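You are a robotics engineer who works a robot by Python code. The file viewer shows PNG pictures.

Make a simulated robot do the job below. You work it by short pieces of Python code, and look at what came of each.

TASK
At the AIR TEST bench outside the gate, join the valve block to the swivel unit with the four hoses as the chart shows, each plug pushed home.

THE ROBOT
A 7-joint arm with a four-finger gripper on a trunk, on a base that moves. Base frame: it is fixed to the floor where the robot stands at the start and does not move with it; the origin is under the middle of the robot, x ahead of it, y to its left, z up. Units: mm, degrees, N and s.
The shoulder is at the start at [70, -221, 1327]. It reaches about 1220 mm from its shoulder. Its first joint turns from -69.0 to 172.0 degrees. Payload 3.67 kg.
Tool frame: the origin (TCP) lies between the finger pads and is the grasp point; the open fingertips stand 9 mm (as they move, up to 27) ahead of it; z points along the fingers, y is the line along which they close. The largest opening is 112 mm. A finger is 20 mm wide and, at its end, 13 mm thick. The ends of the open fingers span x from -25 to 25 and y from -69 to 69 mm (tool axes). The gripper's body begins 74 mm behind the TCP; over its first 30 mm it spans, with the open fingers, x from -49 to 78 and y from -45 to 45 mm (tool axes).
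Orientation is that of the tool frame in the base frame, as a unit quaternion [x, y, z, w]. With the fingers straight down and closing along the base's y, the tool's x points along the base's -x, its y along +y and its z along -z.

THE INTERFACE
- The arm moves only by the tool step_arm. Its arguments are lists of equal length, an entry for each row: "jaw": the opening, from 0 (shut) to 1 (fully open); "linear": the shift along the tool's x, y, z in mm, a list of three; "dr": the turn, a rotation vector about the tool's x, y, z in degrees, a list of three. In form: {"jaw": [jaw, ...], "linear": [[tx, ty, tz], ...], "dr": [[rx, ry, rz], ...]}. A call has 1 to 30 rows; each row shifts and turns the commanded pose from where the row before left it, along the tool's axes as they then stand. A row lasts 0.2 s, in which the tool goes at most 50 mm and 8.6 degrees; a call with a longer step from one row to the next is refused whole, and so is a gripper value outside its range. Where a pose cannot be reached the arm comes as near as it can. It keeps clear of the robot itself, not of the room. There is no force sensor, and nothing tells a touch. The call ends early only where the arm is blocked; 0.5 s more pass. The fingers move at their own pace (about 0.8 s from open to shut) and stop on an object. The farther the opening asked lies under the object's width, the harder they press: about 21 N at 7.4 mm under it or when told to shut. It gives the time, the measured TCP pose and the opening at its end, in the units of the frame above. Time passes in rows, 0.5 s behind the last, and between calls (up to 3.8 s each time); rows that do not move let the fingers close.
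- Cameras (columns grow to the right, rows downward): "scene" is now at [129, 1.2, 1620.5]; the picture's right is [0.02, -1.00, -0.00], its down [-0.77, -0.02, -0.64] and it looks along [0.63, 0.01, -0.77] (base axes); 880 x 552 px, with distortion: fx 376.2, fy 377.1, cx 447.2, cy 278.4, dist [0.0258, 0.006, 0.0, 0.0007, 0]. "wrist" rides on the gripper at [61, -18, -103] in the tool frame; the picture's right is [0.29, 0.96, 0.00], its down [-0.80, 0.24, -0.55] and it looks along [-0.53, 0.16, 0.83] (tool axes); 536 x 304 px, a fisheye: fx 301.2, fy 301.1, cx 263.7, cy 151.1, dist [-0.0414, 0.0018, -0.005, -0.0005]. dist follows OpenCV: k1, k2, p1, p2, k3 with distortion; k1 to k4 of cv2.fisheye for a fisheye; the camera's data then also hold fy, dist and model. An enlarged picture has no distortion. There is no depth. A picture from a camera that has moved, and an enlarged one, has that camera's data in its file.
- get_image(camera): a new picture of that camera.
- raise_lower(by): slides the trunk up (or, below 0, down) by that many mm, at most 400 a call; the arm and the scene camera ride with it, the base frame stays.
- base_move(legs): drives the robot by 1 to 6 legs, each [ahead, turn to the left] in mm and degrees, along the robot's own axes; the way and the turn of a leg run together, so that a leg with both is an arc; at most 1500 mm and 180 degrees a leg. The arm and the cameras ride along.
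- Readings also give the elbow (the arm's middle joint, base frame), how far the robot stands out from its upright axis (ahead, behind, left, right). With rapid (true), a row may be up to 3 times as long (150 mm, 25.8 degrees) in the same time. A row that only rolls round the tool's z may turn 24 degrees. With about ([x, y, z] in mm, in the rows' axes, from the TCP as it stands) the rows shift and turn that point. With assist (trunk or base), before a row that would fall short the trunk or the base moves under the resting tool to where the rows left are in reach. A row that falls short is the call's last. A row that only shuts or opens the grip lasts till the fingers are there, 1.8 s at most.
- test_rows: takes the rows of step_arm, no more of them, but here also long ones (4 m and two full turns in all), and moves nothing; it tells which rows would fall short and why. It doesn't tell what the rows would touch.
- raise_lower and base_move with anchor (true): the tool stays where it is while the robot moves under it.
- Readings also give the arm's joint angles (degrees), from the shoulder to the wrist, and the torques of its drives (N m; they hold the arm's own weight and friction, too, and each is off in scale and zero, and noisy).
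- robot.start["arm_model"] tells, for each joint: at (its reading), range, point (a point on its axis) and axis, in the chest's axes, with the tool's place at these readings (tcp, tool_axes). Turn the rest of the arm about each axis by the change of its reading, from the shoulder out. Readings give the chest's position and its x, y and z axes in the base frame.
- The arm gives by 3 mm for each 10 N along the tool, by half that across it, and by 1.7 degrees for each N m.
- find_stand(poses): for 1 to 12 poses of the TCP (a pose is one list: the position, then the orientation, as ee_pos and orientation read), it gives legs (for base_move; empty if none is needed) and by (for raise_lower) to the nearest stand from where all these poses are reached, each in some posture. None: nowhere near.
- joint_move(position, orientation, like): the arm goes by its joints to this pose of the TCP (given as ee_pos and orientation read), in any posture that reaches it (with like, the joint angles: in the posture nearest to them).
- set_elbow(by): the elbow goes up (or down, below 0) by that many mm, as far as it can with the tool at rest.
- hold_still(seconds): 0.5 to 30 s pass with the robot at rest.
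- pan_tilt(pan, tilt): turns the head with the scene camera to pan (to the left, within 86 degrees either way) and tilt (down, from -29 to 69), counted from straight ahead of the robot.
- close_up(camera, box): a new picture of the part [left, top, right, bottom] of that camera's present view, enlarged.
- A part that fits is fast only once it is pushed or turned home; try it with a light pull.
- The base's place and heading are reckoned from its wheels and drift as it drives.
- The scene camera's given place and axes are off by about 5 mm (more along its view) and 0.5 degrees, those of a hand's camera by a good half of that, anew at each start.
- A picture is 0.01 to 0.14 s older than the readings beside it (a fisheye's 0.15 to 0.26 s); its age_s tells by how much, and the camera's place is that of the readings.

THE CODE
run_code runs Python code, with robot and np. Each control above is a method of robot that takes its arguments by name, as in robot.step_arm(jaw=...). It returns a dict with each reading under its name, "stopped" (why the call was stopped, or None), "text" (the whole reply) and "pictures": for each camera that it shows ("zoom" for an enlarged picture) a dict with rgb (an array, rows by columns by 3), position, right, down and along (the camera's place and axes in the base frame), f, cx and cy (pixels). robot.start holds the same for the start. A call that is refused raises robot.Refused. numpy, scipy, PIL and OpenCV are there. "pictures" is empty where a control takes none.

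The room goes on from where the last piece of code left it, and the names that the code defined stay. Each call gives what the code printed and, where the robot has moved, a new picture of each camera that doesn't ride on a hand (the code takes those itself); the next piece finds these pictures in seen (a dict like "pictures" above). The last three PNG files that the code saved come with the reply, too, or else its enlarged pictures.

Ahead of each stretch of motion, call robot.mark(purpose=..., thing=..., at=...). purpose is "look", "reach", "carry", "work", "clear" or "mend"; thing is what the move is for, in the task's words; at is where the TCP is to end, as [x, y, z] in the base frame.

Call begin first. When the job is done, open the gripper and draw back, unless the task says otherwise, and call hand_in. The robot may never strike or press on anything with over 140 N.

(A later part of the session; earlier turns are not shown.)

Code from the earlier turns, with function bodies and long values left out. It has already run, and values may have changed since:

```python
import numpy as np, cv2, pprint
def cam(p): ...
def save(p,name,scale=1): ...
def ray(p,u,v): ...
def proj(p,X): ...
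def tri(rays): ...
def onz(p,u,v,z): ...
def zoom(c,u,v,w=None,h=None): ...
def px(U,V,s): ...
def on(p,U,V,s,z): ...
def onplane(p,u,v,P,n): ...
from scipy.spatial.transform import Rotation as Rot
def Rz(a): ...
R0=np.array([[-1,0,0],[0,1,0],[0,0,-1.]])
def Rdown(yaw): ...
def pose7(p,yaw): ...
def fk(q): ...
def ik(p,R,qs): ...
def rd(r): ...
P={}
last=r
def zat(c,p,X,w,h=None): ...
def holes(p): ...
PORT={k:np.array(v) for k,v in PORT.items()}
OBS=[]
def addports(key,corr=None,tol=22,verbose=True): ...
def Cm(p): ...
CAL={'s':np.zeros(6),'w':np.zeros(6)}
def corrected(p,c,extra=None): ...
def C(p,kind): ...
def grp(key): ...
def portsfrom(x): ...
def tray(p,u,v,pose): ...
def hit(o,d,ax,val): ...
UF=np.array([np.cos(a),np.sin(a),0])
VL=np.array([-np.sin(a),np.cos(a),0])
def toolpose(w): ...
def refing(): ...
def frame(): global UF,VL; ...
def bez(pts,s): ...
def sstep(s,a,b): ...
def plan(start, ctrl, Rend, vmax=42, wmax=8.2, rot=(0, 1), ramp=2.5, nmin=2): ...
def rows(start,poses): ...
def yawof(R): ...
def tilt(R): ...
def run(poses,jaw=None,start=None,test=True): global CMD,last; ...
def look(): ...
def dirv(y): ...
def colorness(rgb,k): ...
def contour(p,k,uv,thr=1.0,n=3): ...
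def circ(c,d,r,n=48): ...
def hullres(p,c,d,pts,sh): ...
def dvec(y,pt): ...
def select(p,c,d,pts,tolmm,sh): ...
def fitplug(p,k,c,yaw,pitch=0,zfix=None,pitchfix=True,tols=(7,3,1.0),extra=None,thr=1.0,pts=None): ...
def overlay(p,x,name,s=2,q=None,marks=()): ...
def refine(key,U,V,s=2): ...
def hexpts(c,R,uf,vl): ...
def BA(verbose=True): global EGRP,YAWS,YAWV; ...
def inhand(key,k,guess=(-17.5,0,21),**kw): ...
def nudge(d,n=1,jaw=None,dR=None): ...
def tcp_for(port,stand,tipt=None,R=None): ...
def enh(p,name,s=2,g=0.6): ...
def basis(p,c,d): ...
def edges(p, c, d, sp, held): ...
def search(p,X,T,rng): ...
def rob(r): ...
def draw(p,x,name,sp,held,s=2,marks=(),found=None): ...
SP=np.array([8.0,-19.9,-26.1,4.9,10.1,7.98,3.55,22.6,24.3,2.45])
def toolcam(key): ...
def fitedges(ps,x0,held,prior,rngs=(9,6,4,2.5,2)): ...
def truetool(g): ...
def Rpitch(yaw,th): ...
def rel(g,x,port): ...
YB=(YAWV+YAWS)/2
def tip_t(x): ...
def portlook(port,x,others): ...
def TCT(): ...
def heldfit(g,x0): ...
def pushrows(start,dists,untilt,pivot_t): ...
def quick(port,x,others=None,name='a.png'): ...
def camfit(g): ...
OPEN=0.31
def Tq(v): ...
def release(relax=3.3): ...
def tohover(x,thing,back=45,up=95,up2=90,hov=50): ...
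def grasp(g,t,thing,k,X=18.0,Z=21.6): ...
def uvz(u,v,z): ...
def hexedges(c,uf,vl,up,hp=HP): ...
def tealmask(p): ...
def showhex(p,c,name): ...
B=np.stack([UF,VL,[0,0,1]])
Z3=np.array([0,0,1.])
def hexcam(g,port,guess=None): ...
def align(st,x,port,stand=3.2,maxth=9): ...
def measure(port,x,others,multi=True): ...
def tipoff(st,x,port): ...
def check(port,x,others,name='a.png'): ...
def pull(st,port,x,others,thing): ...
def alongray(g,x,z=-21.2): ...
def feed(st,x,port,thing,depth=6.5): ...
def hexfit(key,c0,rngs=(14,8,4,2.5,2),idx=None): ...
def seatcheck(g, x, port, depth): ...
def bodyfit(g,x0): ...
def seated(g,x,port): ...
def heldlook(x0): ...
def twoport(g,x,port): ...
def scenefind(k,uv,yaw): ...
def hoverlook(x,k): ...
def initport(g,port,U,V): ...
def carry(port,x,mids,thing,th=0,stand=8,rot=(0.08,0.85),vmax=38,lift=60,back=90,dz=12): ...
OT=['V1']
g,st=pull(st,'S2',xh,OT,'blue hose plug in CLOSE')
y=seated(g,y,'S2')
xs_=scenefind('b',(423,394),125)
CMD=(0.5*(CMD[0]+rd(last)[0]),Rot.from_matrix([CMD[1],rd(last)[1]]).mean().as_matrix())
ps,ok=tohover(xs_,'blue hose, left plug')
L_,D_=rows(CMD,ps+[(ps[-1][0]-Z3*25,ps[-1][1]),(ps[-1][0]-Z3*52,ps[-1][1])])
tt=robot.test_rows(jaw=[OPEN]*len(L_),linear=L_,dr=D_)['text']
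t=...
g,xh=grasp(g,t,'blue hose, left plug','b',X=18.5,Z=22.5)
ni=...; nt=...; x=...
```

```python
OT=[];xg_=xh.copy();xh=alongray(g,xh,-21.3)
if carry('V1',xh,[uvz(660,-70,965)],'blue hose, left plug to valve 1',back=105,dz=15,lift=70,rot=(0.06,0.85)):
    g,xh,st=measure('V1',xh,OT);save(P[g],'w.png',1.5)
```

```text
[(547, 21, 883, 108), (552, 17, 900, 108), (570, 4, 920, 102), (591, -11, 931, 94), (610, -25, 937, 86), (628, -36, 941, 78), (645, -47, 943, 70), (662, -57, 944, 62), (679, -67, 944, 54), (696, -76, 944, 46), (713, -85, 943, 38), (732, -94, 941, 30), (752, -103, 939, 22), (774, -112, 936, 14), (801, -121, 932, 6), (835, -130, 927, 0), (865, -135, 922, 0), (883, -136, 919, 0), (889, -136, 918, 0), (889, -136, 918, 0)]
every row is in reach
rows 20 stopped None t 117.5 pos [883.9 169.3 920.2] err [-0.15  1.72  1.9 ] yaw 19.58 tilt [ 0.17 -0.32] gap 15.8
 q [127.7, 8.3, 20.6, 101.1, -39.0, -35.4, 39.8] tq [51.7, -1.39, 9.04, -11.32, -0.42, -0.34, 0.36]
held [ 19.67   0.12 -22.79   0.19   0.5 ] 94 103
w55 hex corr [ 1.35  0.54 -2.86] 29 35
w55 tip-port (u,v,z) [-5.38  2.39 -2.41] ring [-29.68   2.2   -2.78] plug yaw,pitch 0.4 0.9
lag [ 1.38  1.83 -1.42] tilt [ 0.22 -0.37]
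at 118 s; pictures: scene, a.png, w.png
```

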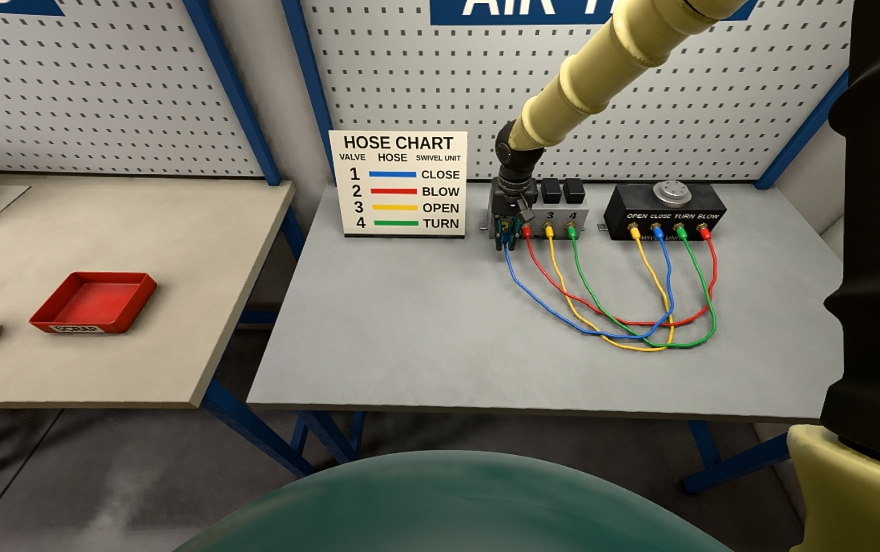

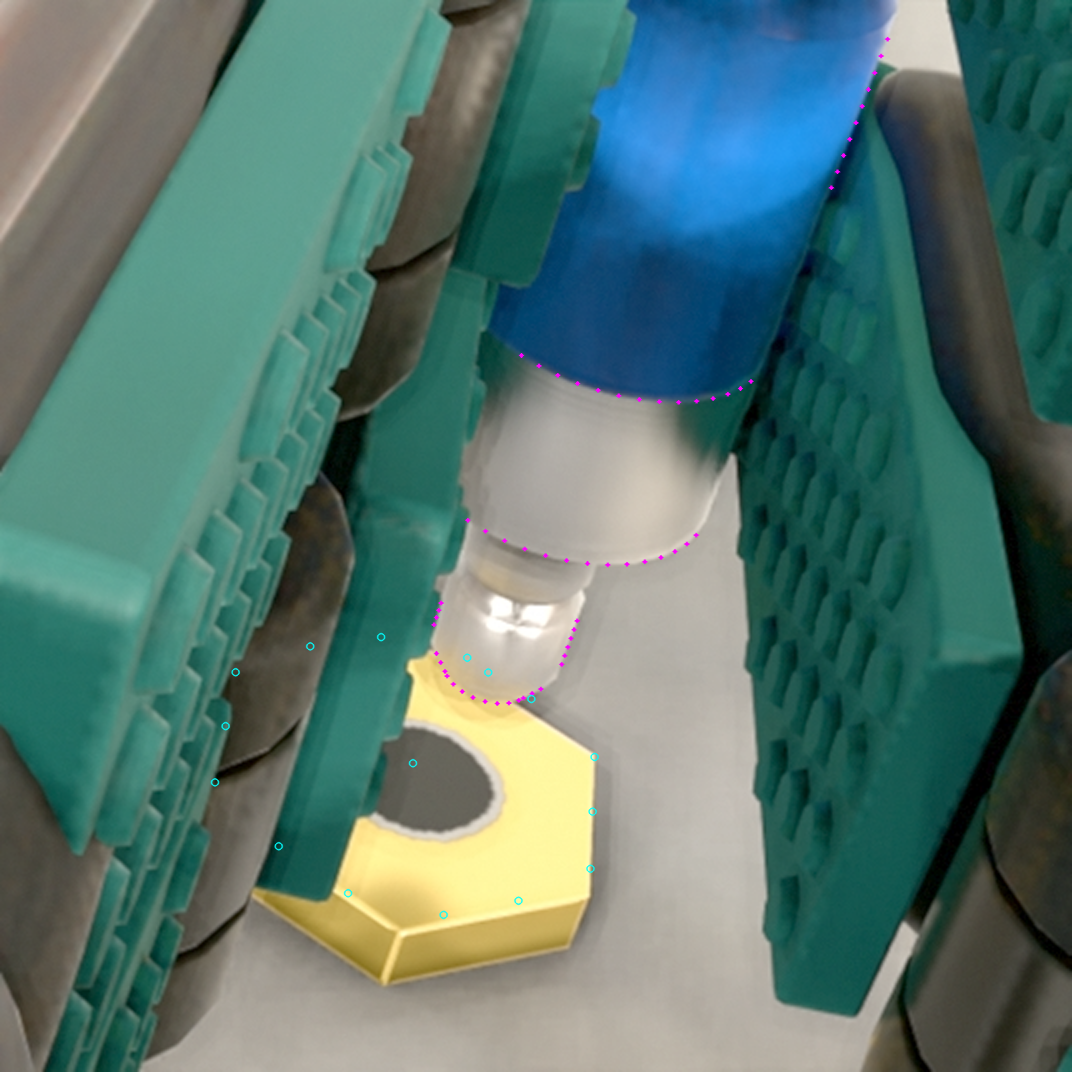

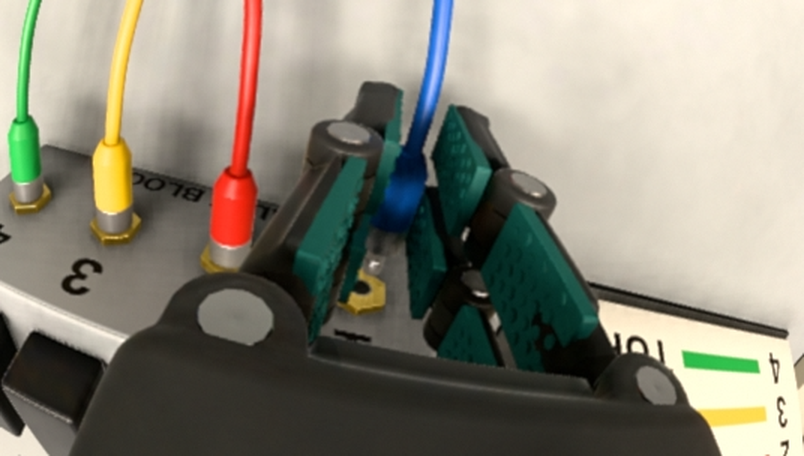

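```python
xh=alongray(g,xh,-21.6);xh[4]=0;xh[3]=0.4;print(xh)
EGRP[g]=np.r_[initport(g,'V1',418,779),0,0,0]
e,c,p=hexcam(g,'V1',EGRP[g][:3]);EGRP[g][:3]=e;rel(g,xh,'V1');showhex(p,c,'a.png')
cw=corrected(P[g],CAL['w'],EGRP[g]);P[g+'N']=zat('wrist',cw,PORT['V3']-UF*5,60,60)
c,ni,nt,p=hexfit(g+'N',PORT['V3']-EGRP[g][:3],rngs=(14,8,4,2.5),idx=list(range(0,28))+list(range(42,56)));print(c,ni,nt);showhex(p,c,'b.png')
OBS.append((g+'N','V3',*proj(p,c)[0]))
st=twoport(g,xh,'V1');print('lag',B@(st[0]-CMD[0]))
```

```text
[ 18.94  -0.08 -21.6    0.4    0.  ]
w55 hex corr [-1.79 -0.33 -0.38] 52 54
w55 tip-port (u,v,z) [-9.27  1.41  1.04] ring [-33.57   1.13   0.89] plug yaw,pitch 0.7 0.4
[969.37  86.36 896.9 ] 19 40
w55 hex corr [-1.66 -0.3  -0.51] 53 55
w55 ports ['V1', 'V3'] pose corr [-1.69 -0.61 -0.29  0.06  0.04 -0.13] cost 3.8
w55 tip-port (u,v,z) [-9.28  1.64  1.11] ring [-33.58   1.42   0.97] plug yaw,pitch 0.5 0.3
w55 tip-port (u,v,z) [-9.24  1.55  1.05] ring [-33.54   1.33   0.9 ] plug yaw,pitch 0.5 0.3
lag [-1.72  1.17  1.08]
at 118 s; pictures: a.png, b.png
```

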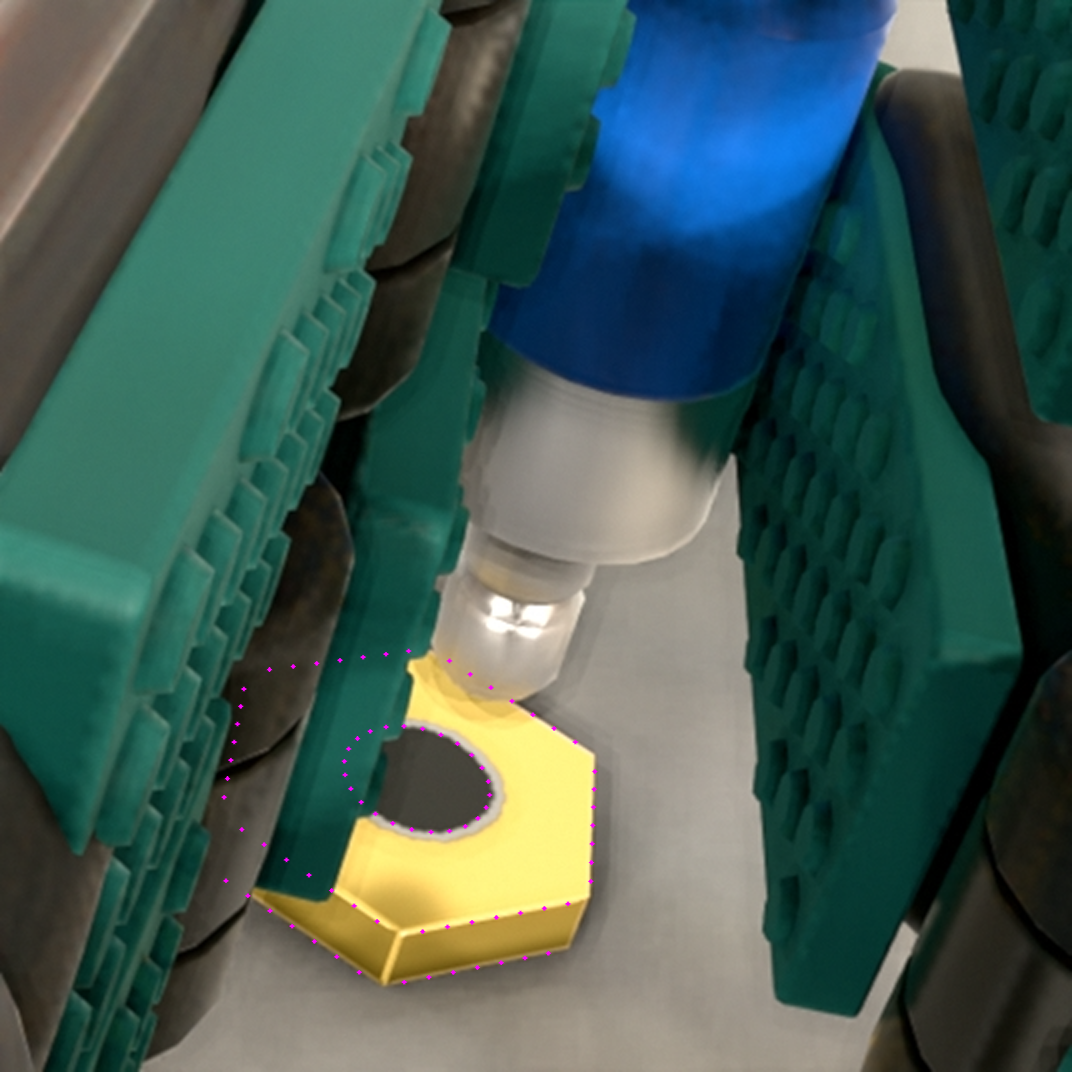

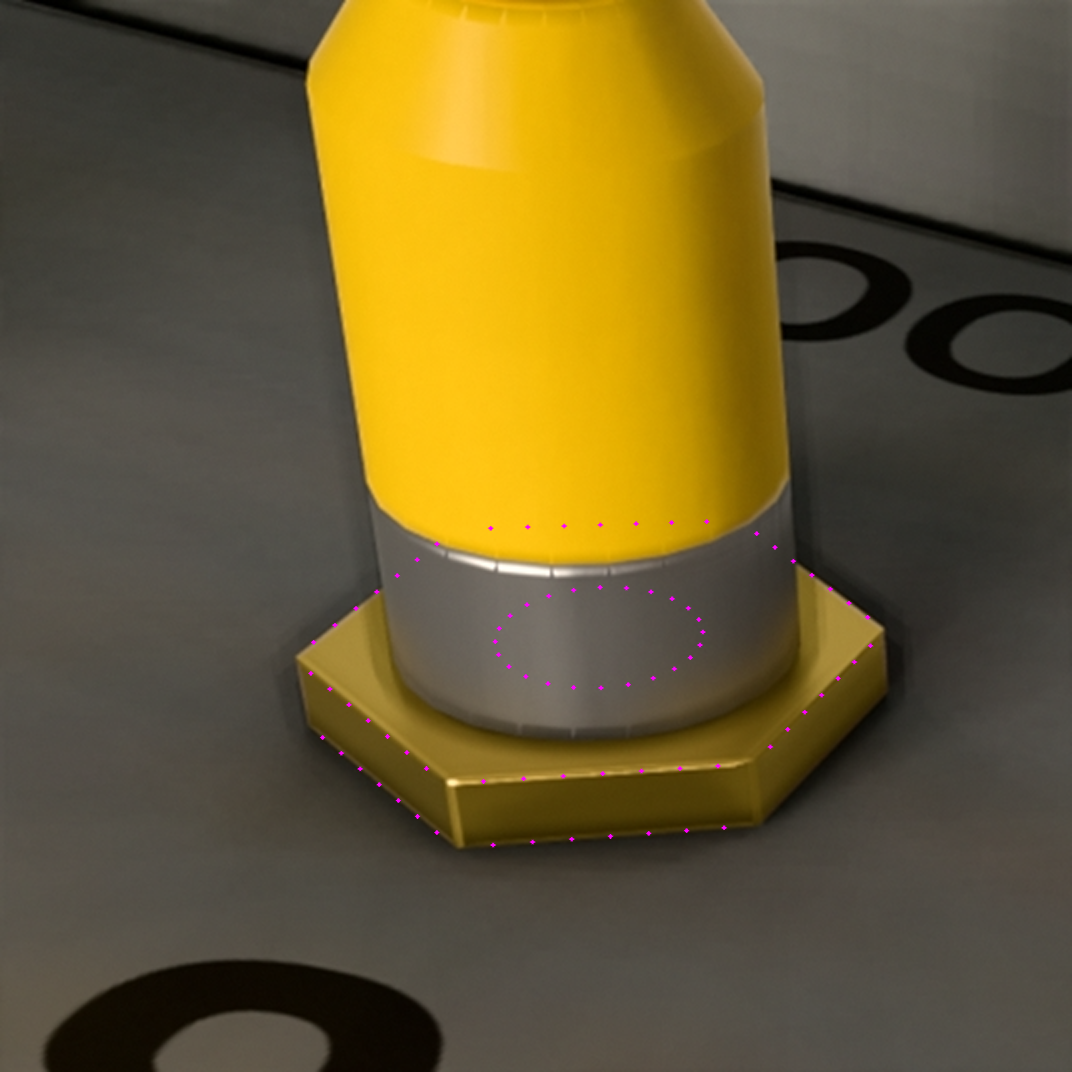

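```python
feed(st,xh,'V1','blue hose plug into valve 1')
g,st=check('V1',xh,OT);c,p=seatcheck(g,xh,'V1',4.8)
```

```text
rows 5 stopped None t 119.0 pos [897.6 171.2 918.2] err [ 0.2  -0.68 -0.14] yaw 19.58 tilt [ 0.02 -0.11] gap 15.8
 q [126.4, 8.7, 21.1, 98.6, -38.4, -37.2, 38.3] tq [50.99, -2.0, 9.19, -14.93, -0.81, -0.04, 0.41]
w56 tip-port (u,v,z) [ 5.92 -0.66 -0.21] ring [-18.38  -0.91  -0.18] plug yaw,pitch 0.6 -0.1
lag [-0.42 -0.71  0.11] tilt [0.12 0.08]
nut fit 27 27 shift from guess [-0.01  0.1  -0.17] depth 4.81 tcp-cmd [-1.52 -0.1   0.48]
at 119 s; pictures: scene, a.png
```

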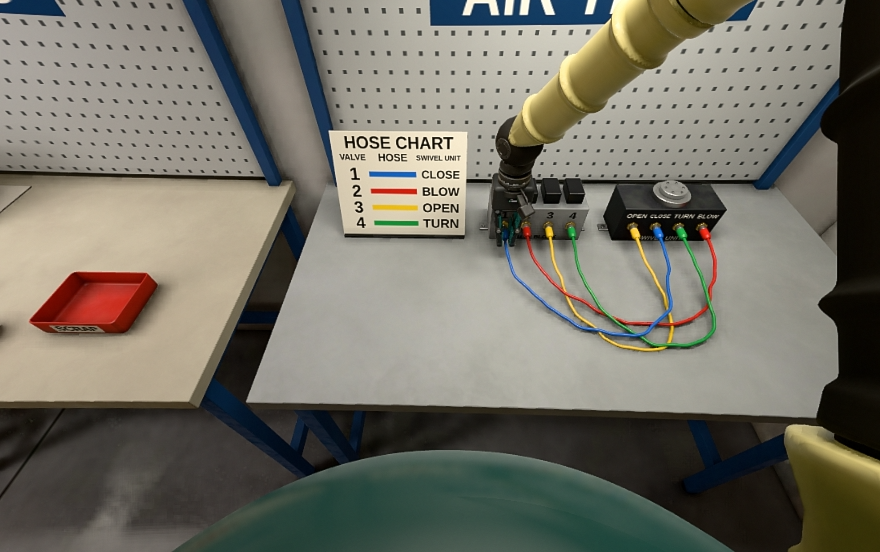

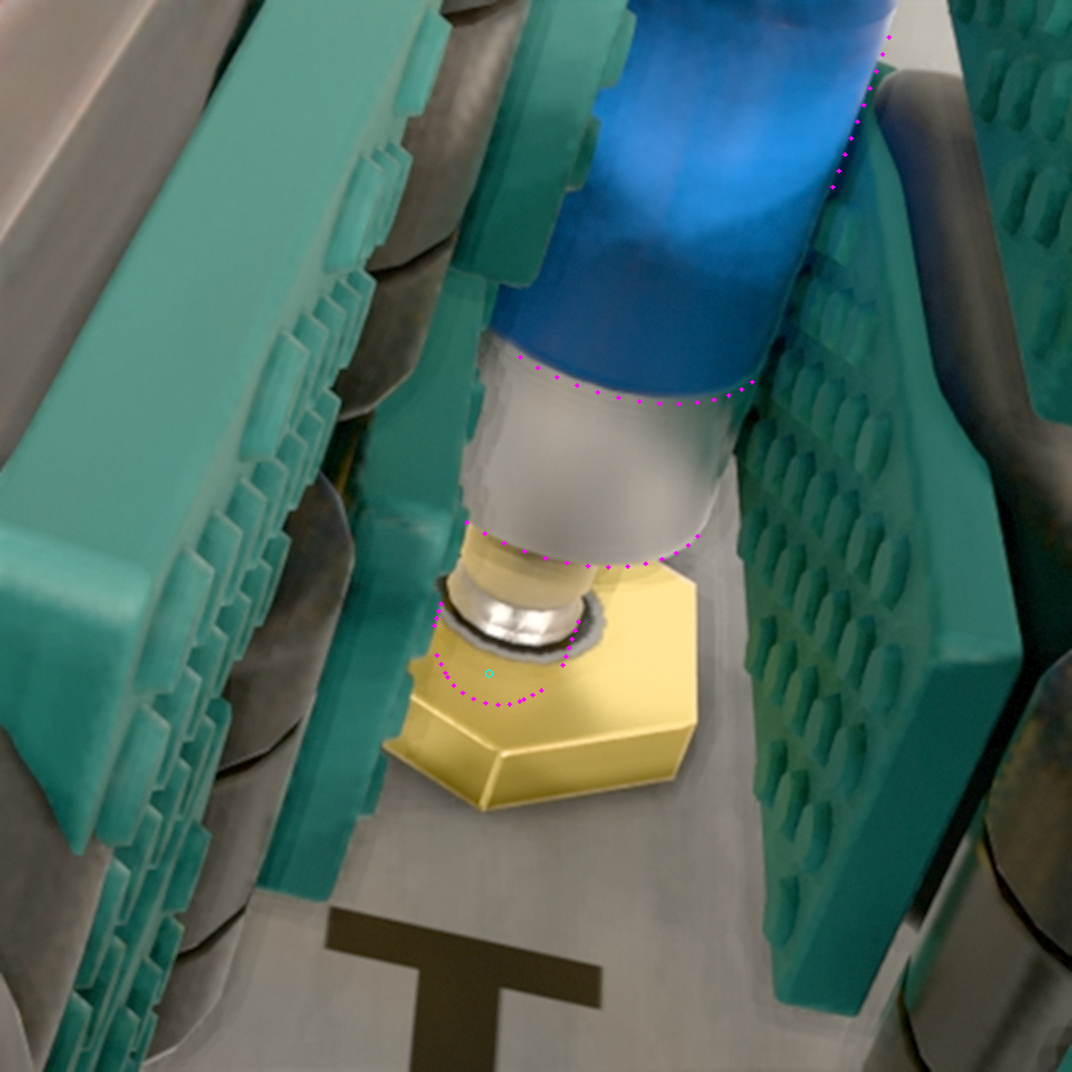

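```python
pv=R0.T@(xh[:3]+dvec(0,xh[4])*8)
run(pushrows(CMD,[3.5,8,12,15.5,17.5],[0,0,0.3,0.6,0.8],pv),test=False)
g,st=check('V1',xh,OT);y=seated(g,xh,'V1')
```

```text
rows 5 stopped None t 120.5 pos [907.5 175.  918.9] err [-6.12 -2.6   0.94] yaw 19.56 tilt [0.39 0.42] gap 15.8
 q [125.3, 9.1, 21.9, 96.5, -38.7, -39.2, 38.0] tq [57.24, 0.77, 8.33, -32.27, -3.56, 3.4, 0.36]
w57 tip-port (u,v,z) [16.14 -0.48  0.23] ring [-8.15 -0.7   0.43] plug yaw,pitch 0.5 -0.5
lag [-7.25 -0.37  1.23] tilt [0.45 0.48]
w57 body [ 18.01  -0.28 -21.58  -0.14   0.5 ]
nut fit 16 20 shift from guess [0.17 0.37 0.19] depth 13.83 tcp-cmd [-8.63  0.16  0.58]
at 120 s; pictures: scene, a.png
```

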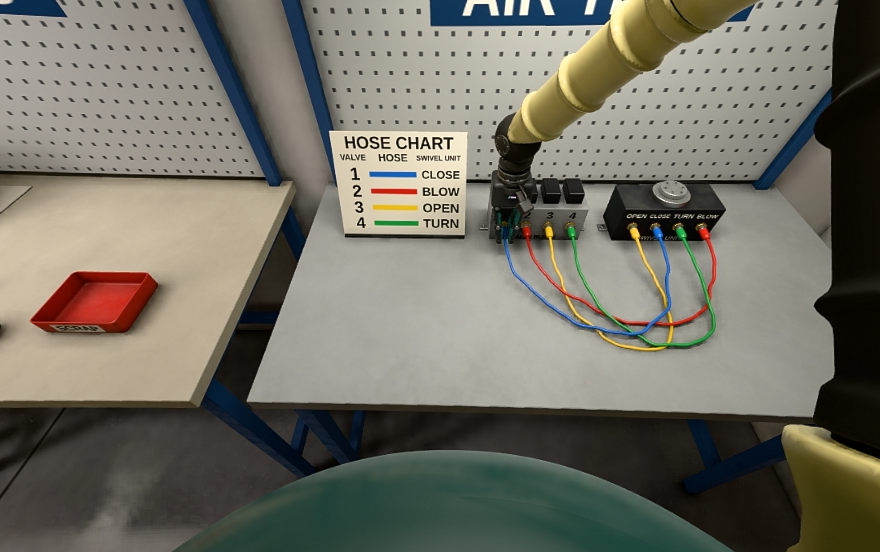

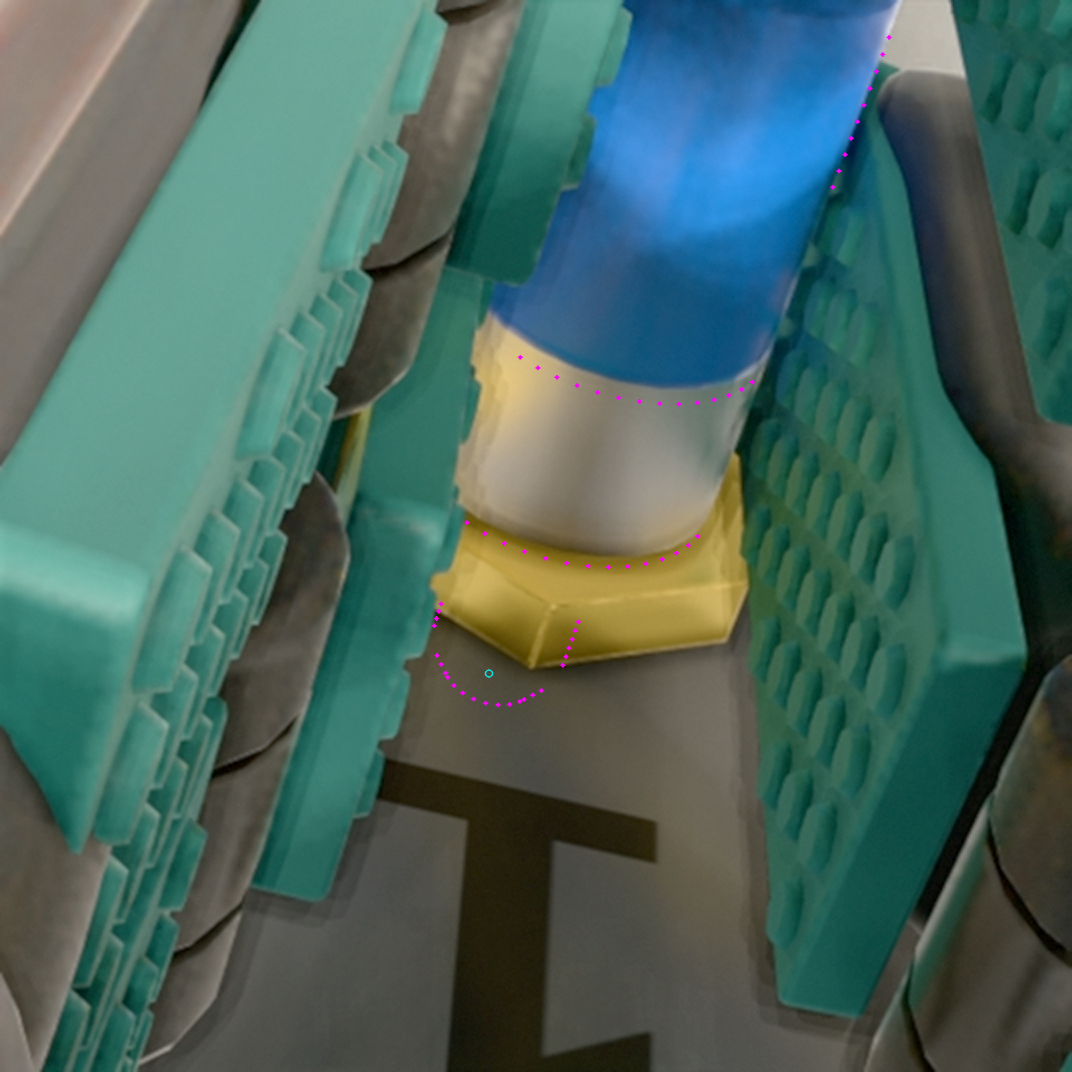

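```python
robot.mark(purpose='work',thing='blue hose plug in valve 1, light pull',at=Tq(st[0]))
run(pushrows(CMD,[-5.5,-11,-13.5],[0,-0.4,-0.8],pv),test=False)
g,st=check('V1',xh,OT);y=seated(g,y,'V1')
```

```text
rows 3 stopped None t 121.3 pos [906.  175.  917.1] err [ 4.83  1.79 -1.24] yaw 19.58 tilt [ 0.08 -0.45] gap 15.8
 q [126.1, 8.9, 21.4, 97.7, -39.1, -37.4, 38.6] tq [51.05, -1.09, 8.05, -7.54, 0.27, -1.43, 0.38]
w58 tip-port (u,v,z) [15.23 -0.15 -1.09] ring [-9.06 -0.39 -1.27] plug yaw,pitch 0.6 0.4
lag [ 4.71 -0.17 -1.14] tilt [ 0.16 -0.41]
w58 body [ 17.52  -0.26 -21.18  -0.25   1.9 ]
nut fit 16 20 shift from guess [0.04 0.3  0.12] depth 13.96 tcp-cmd [ 4.87  0.13 -0.82]
at 121 s; pictures: scene, a.png
```

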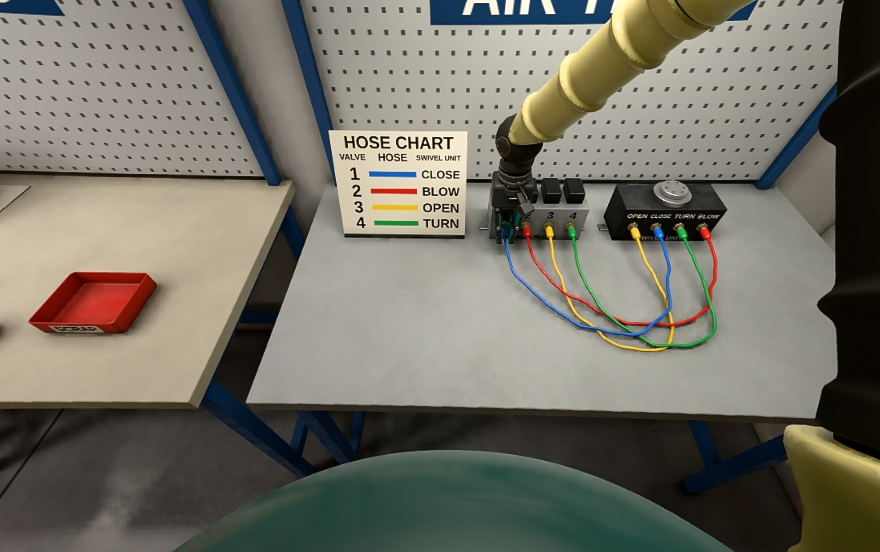

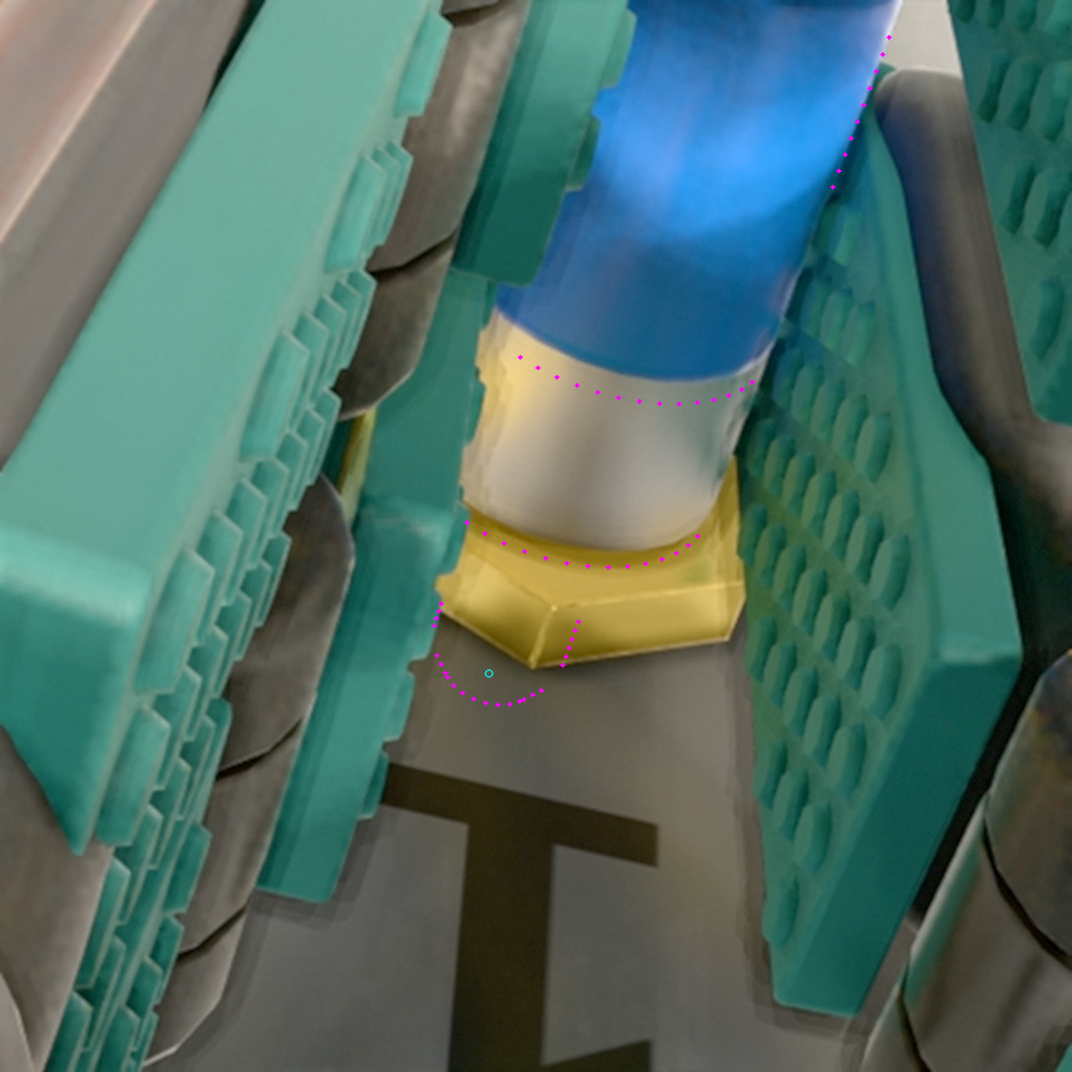

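```python
release(5.2)
E=uvz(780,-70,1020);s=CMD[0]
robot.mark(purpose='clear',thing='hoses and valve block',at=Tq(E))
ps=plan(CMD,[s+[0,0,65]-UF*6,s+[0,0,100]-UF*50,E],Rdown(YB),vmax=36,ramp=2.5)
J=np.interp(np.arange(len(ps)),[0,3,len(ps)-1],[OPEN,OPEN,1.0]);print([(round(p[0]@UF),round(p[0]@VL),round(p[0][2]),round(j,2)) for p,j in zip(ps,J)])
run(ps+[ps[-1]],list(J)+[1.0])
w=look();sc=robot.get_image(camera='scene')['pictures']['scene']
save(zat('scene',C(sc,'s'),(PORT['V2']+PORT['V3'])/2-UF*10,120),'a.png',1.5)
save(zat('scene',C(sc,'s'),(PORT['S2']+PORT['S3'])/2-UF*10,130),'b.png',1.5)
save(zoom('scene',530,255,420),'c.png',1.5)
```

```text
rows 2 stopped None t 122.2 pos [907.9 175.6 918.4] err [1.83 0.66 0.06] yaw 19.45 tilt [0.09 0.13] gap 34.9
 q [125.5, 9.1, 21.7, 96.9, -38.7, -38.4, 38.0] tq [52.94, -1.26, 9.01, -12.35, -0.51, -0.26, 0.57]
[(912, -136, 925, np.float64(0.31)), (908, -136, 943, np.float64(0.31)), (896, -134, 970, np.float64(0.31)), (876, -128, 993, np.float64(0.31)), (850, -117, 1007, np.float64(0.45)), (824, -102, 1015, np.float64(0.59)), (800, -85, 1019, np.float64(0.72)), (785, -74, 1020, np.float64(0.86)), (780, -70, 1020, np.float64(1.0))]
test: every row is in reach
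rows 10 stopped None t 124.3 pos [ 761.1  192.3 1019.8] err [ 2.19 -0.96 -0.2 ] yaw 19.45 tilt [0.23 0.04] gap 111.9
 q [141.5, 5.5, 25.7, 115.2, -35.3, -36.1, 47.3] tq [42.72, 3.4, 8.1, -12.09, -0.53, -0.62, 0.5]
w59 tool by cam [ 762.18  193.19 1018.35] 19.63 [0.22 0.1 ]
at 124 s; pictures: scene, a.png, b.png, c.png
```

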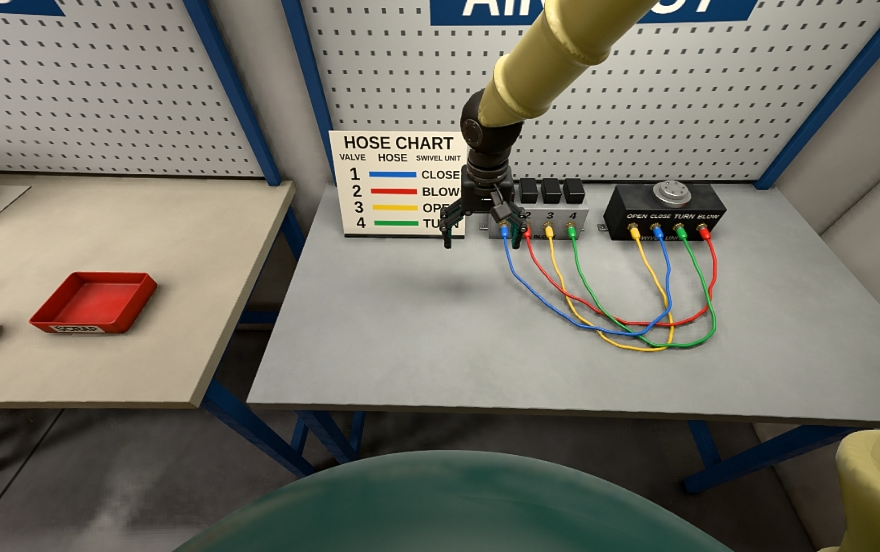

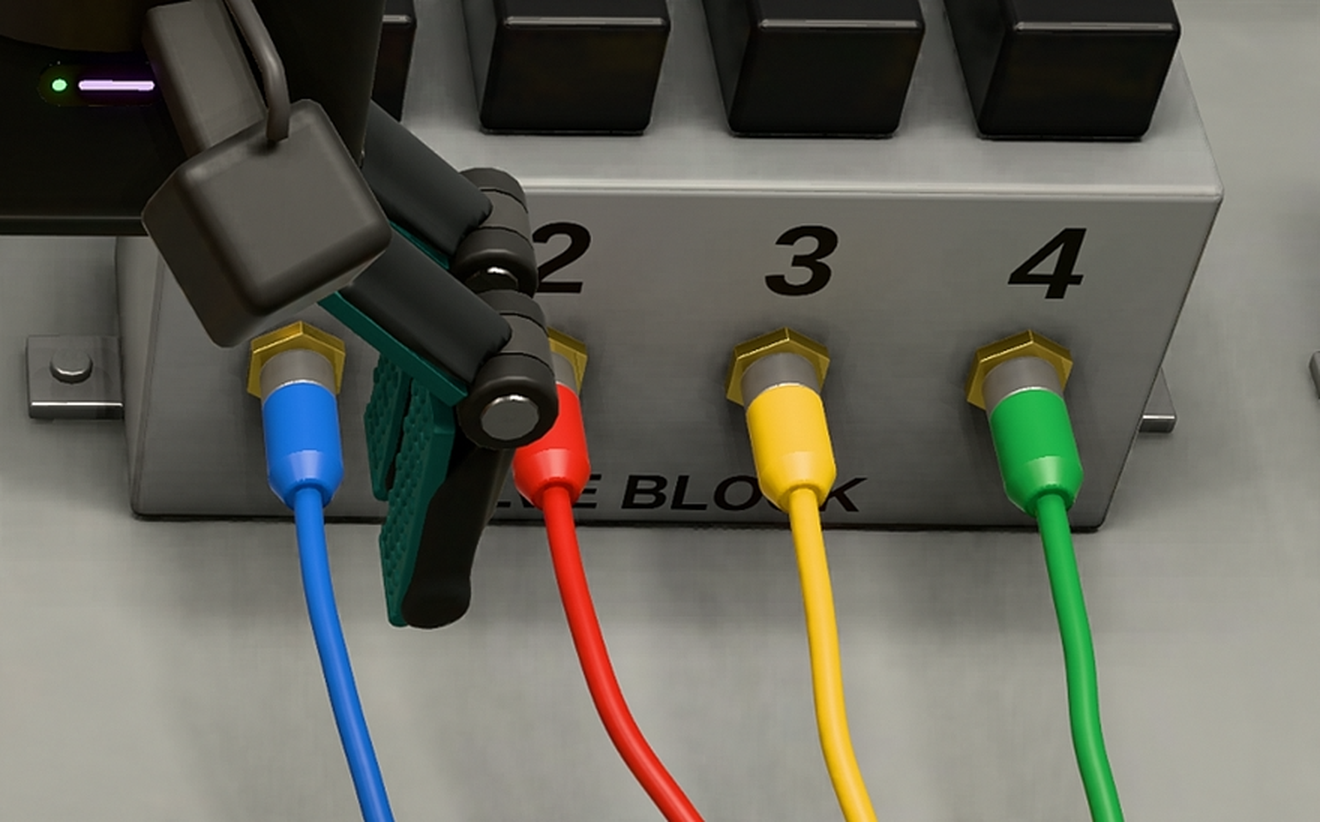

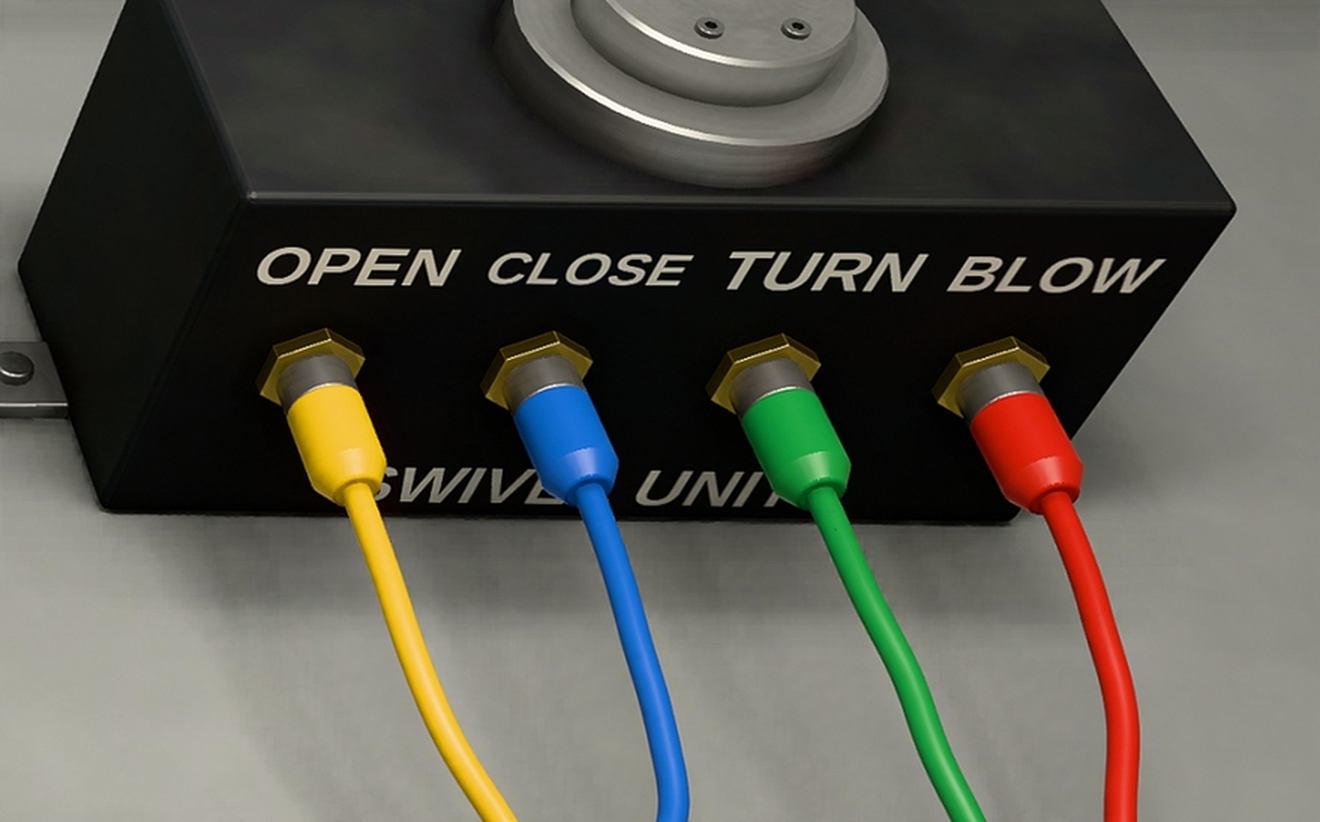

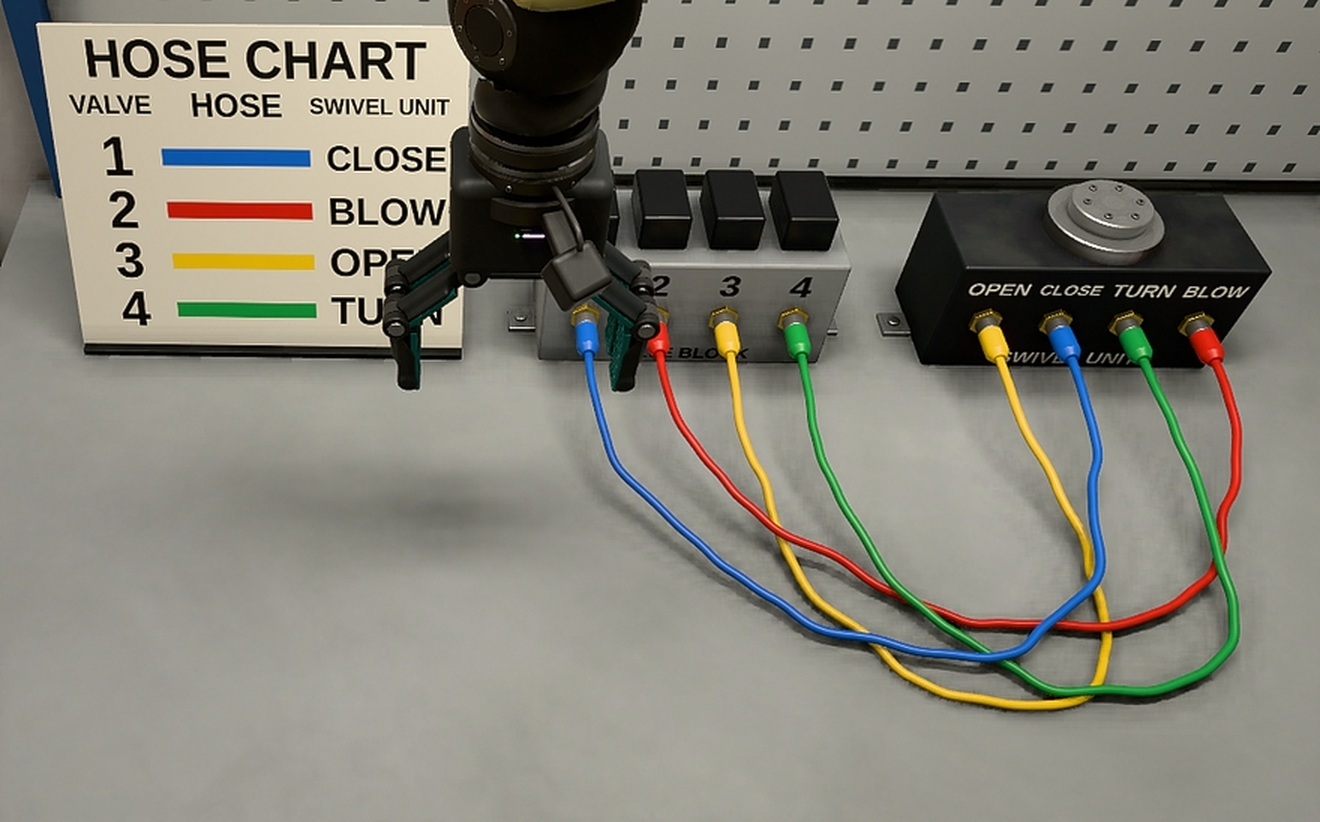

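Request:
hand_in()

```text
Handed in.
```

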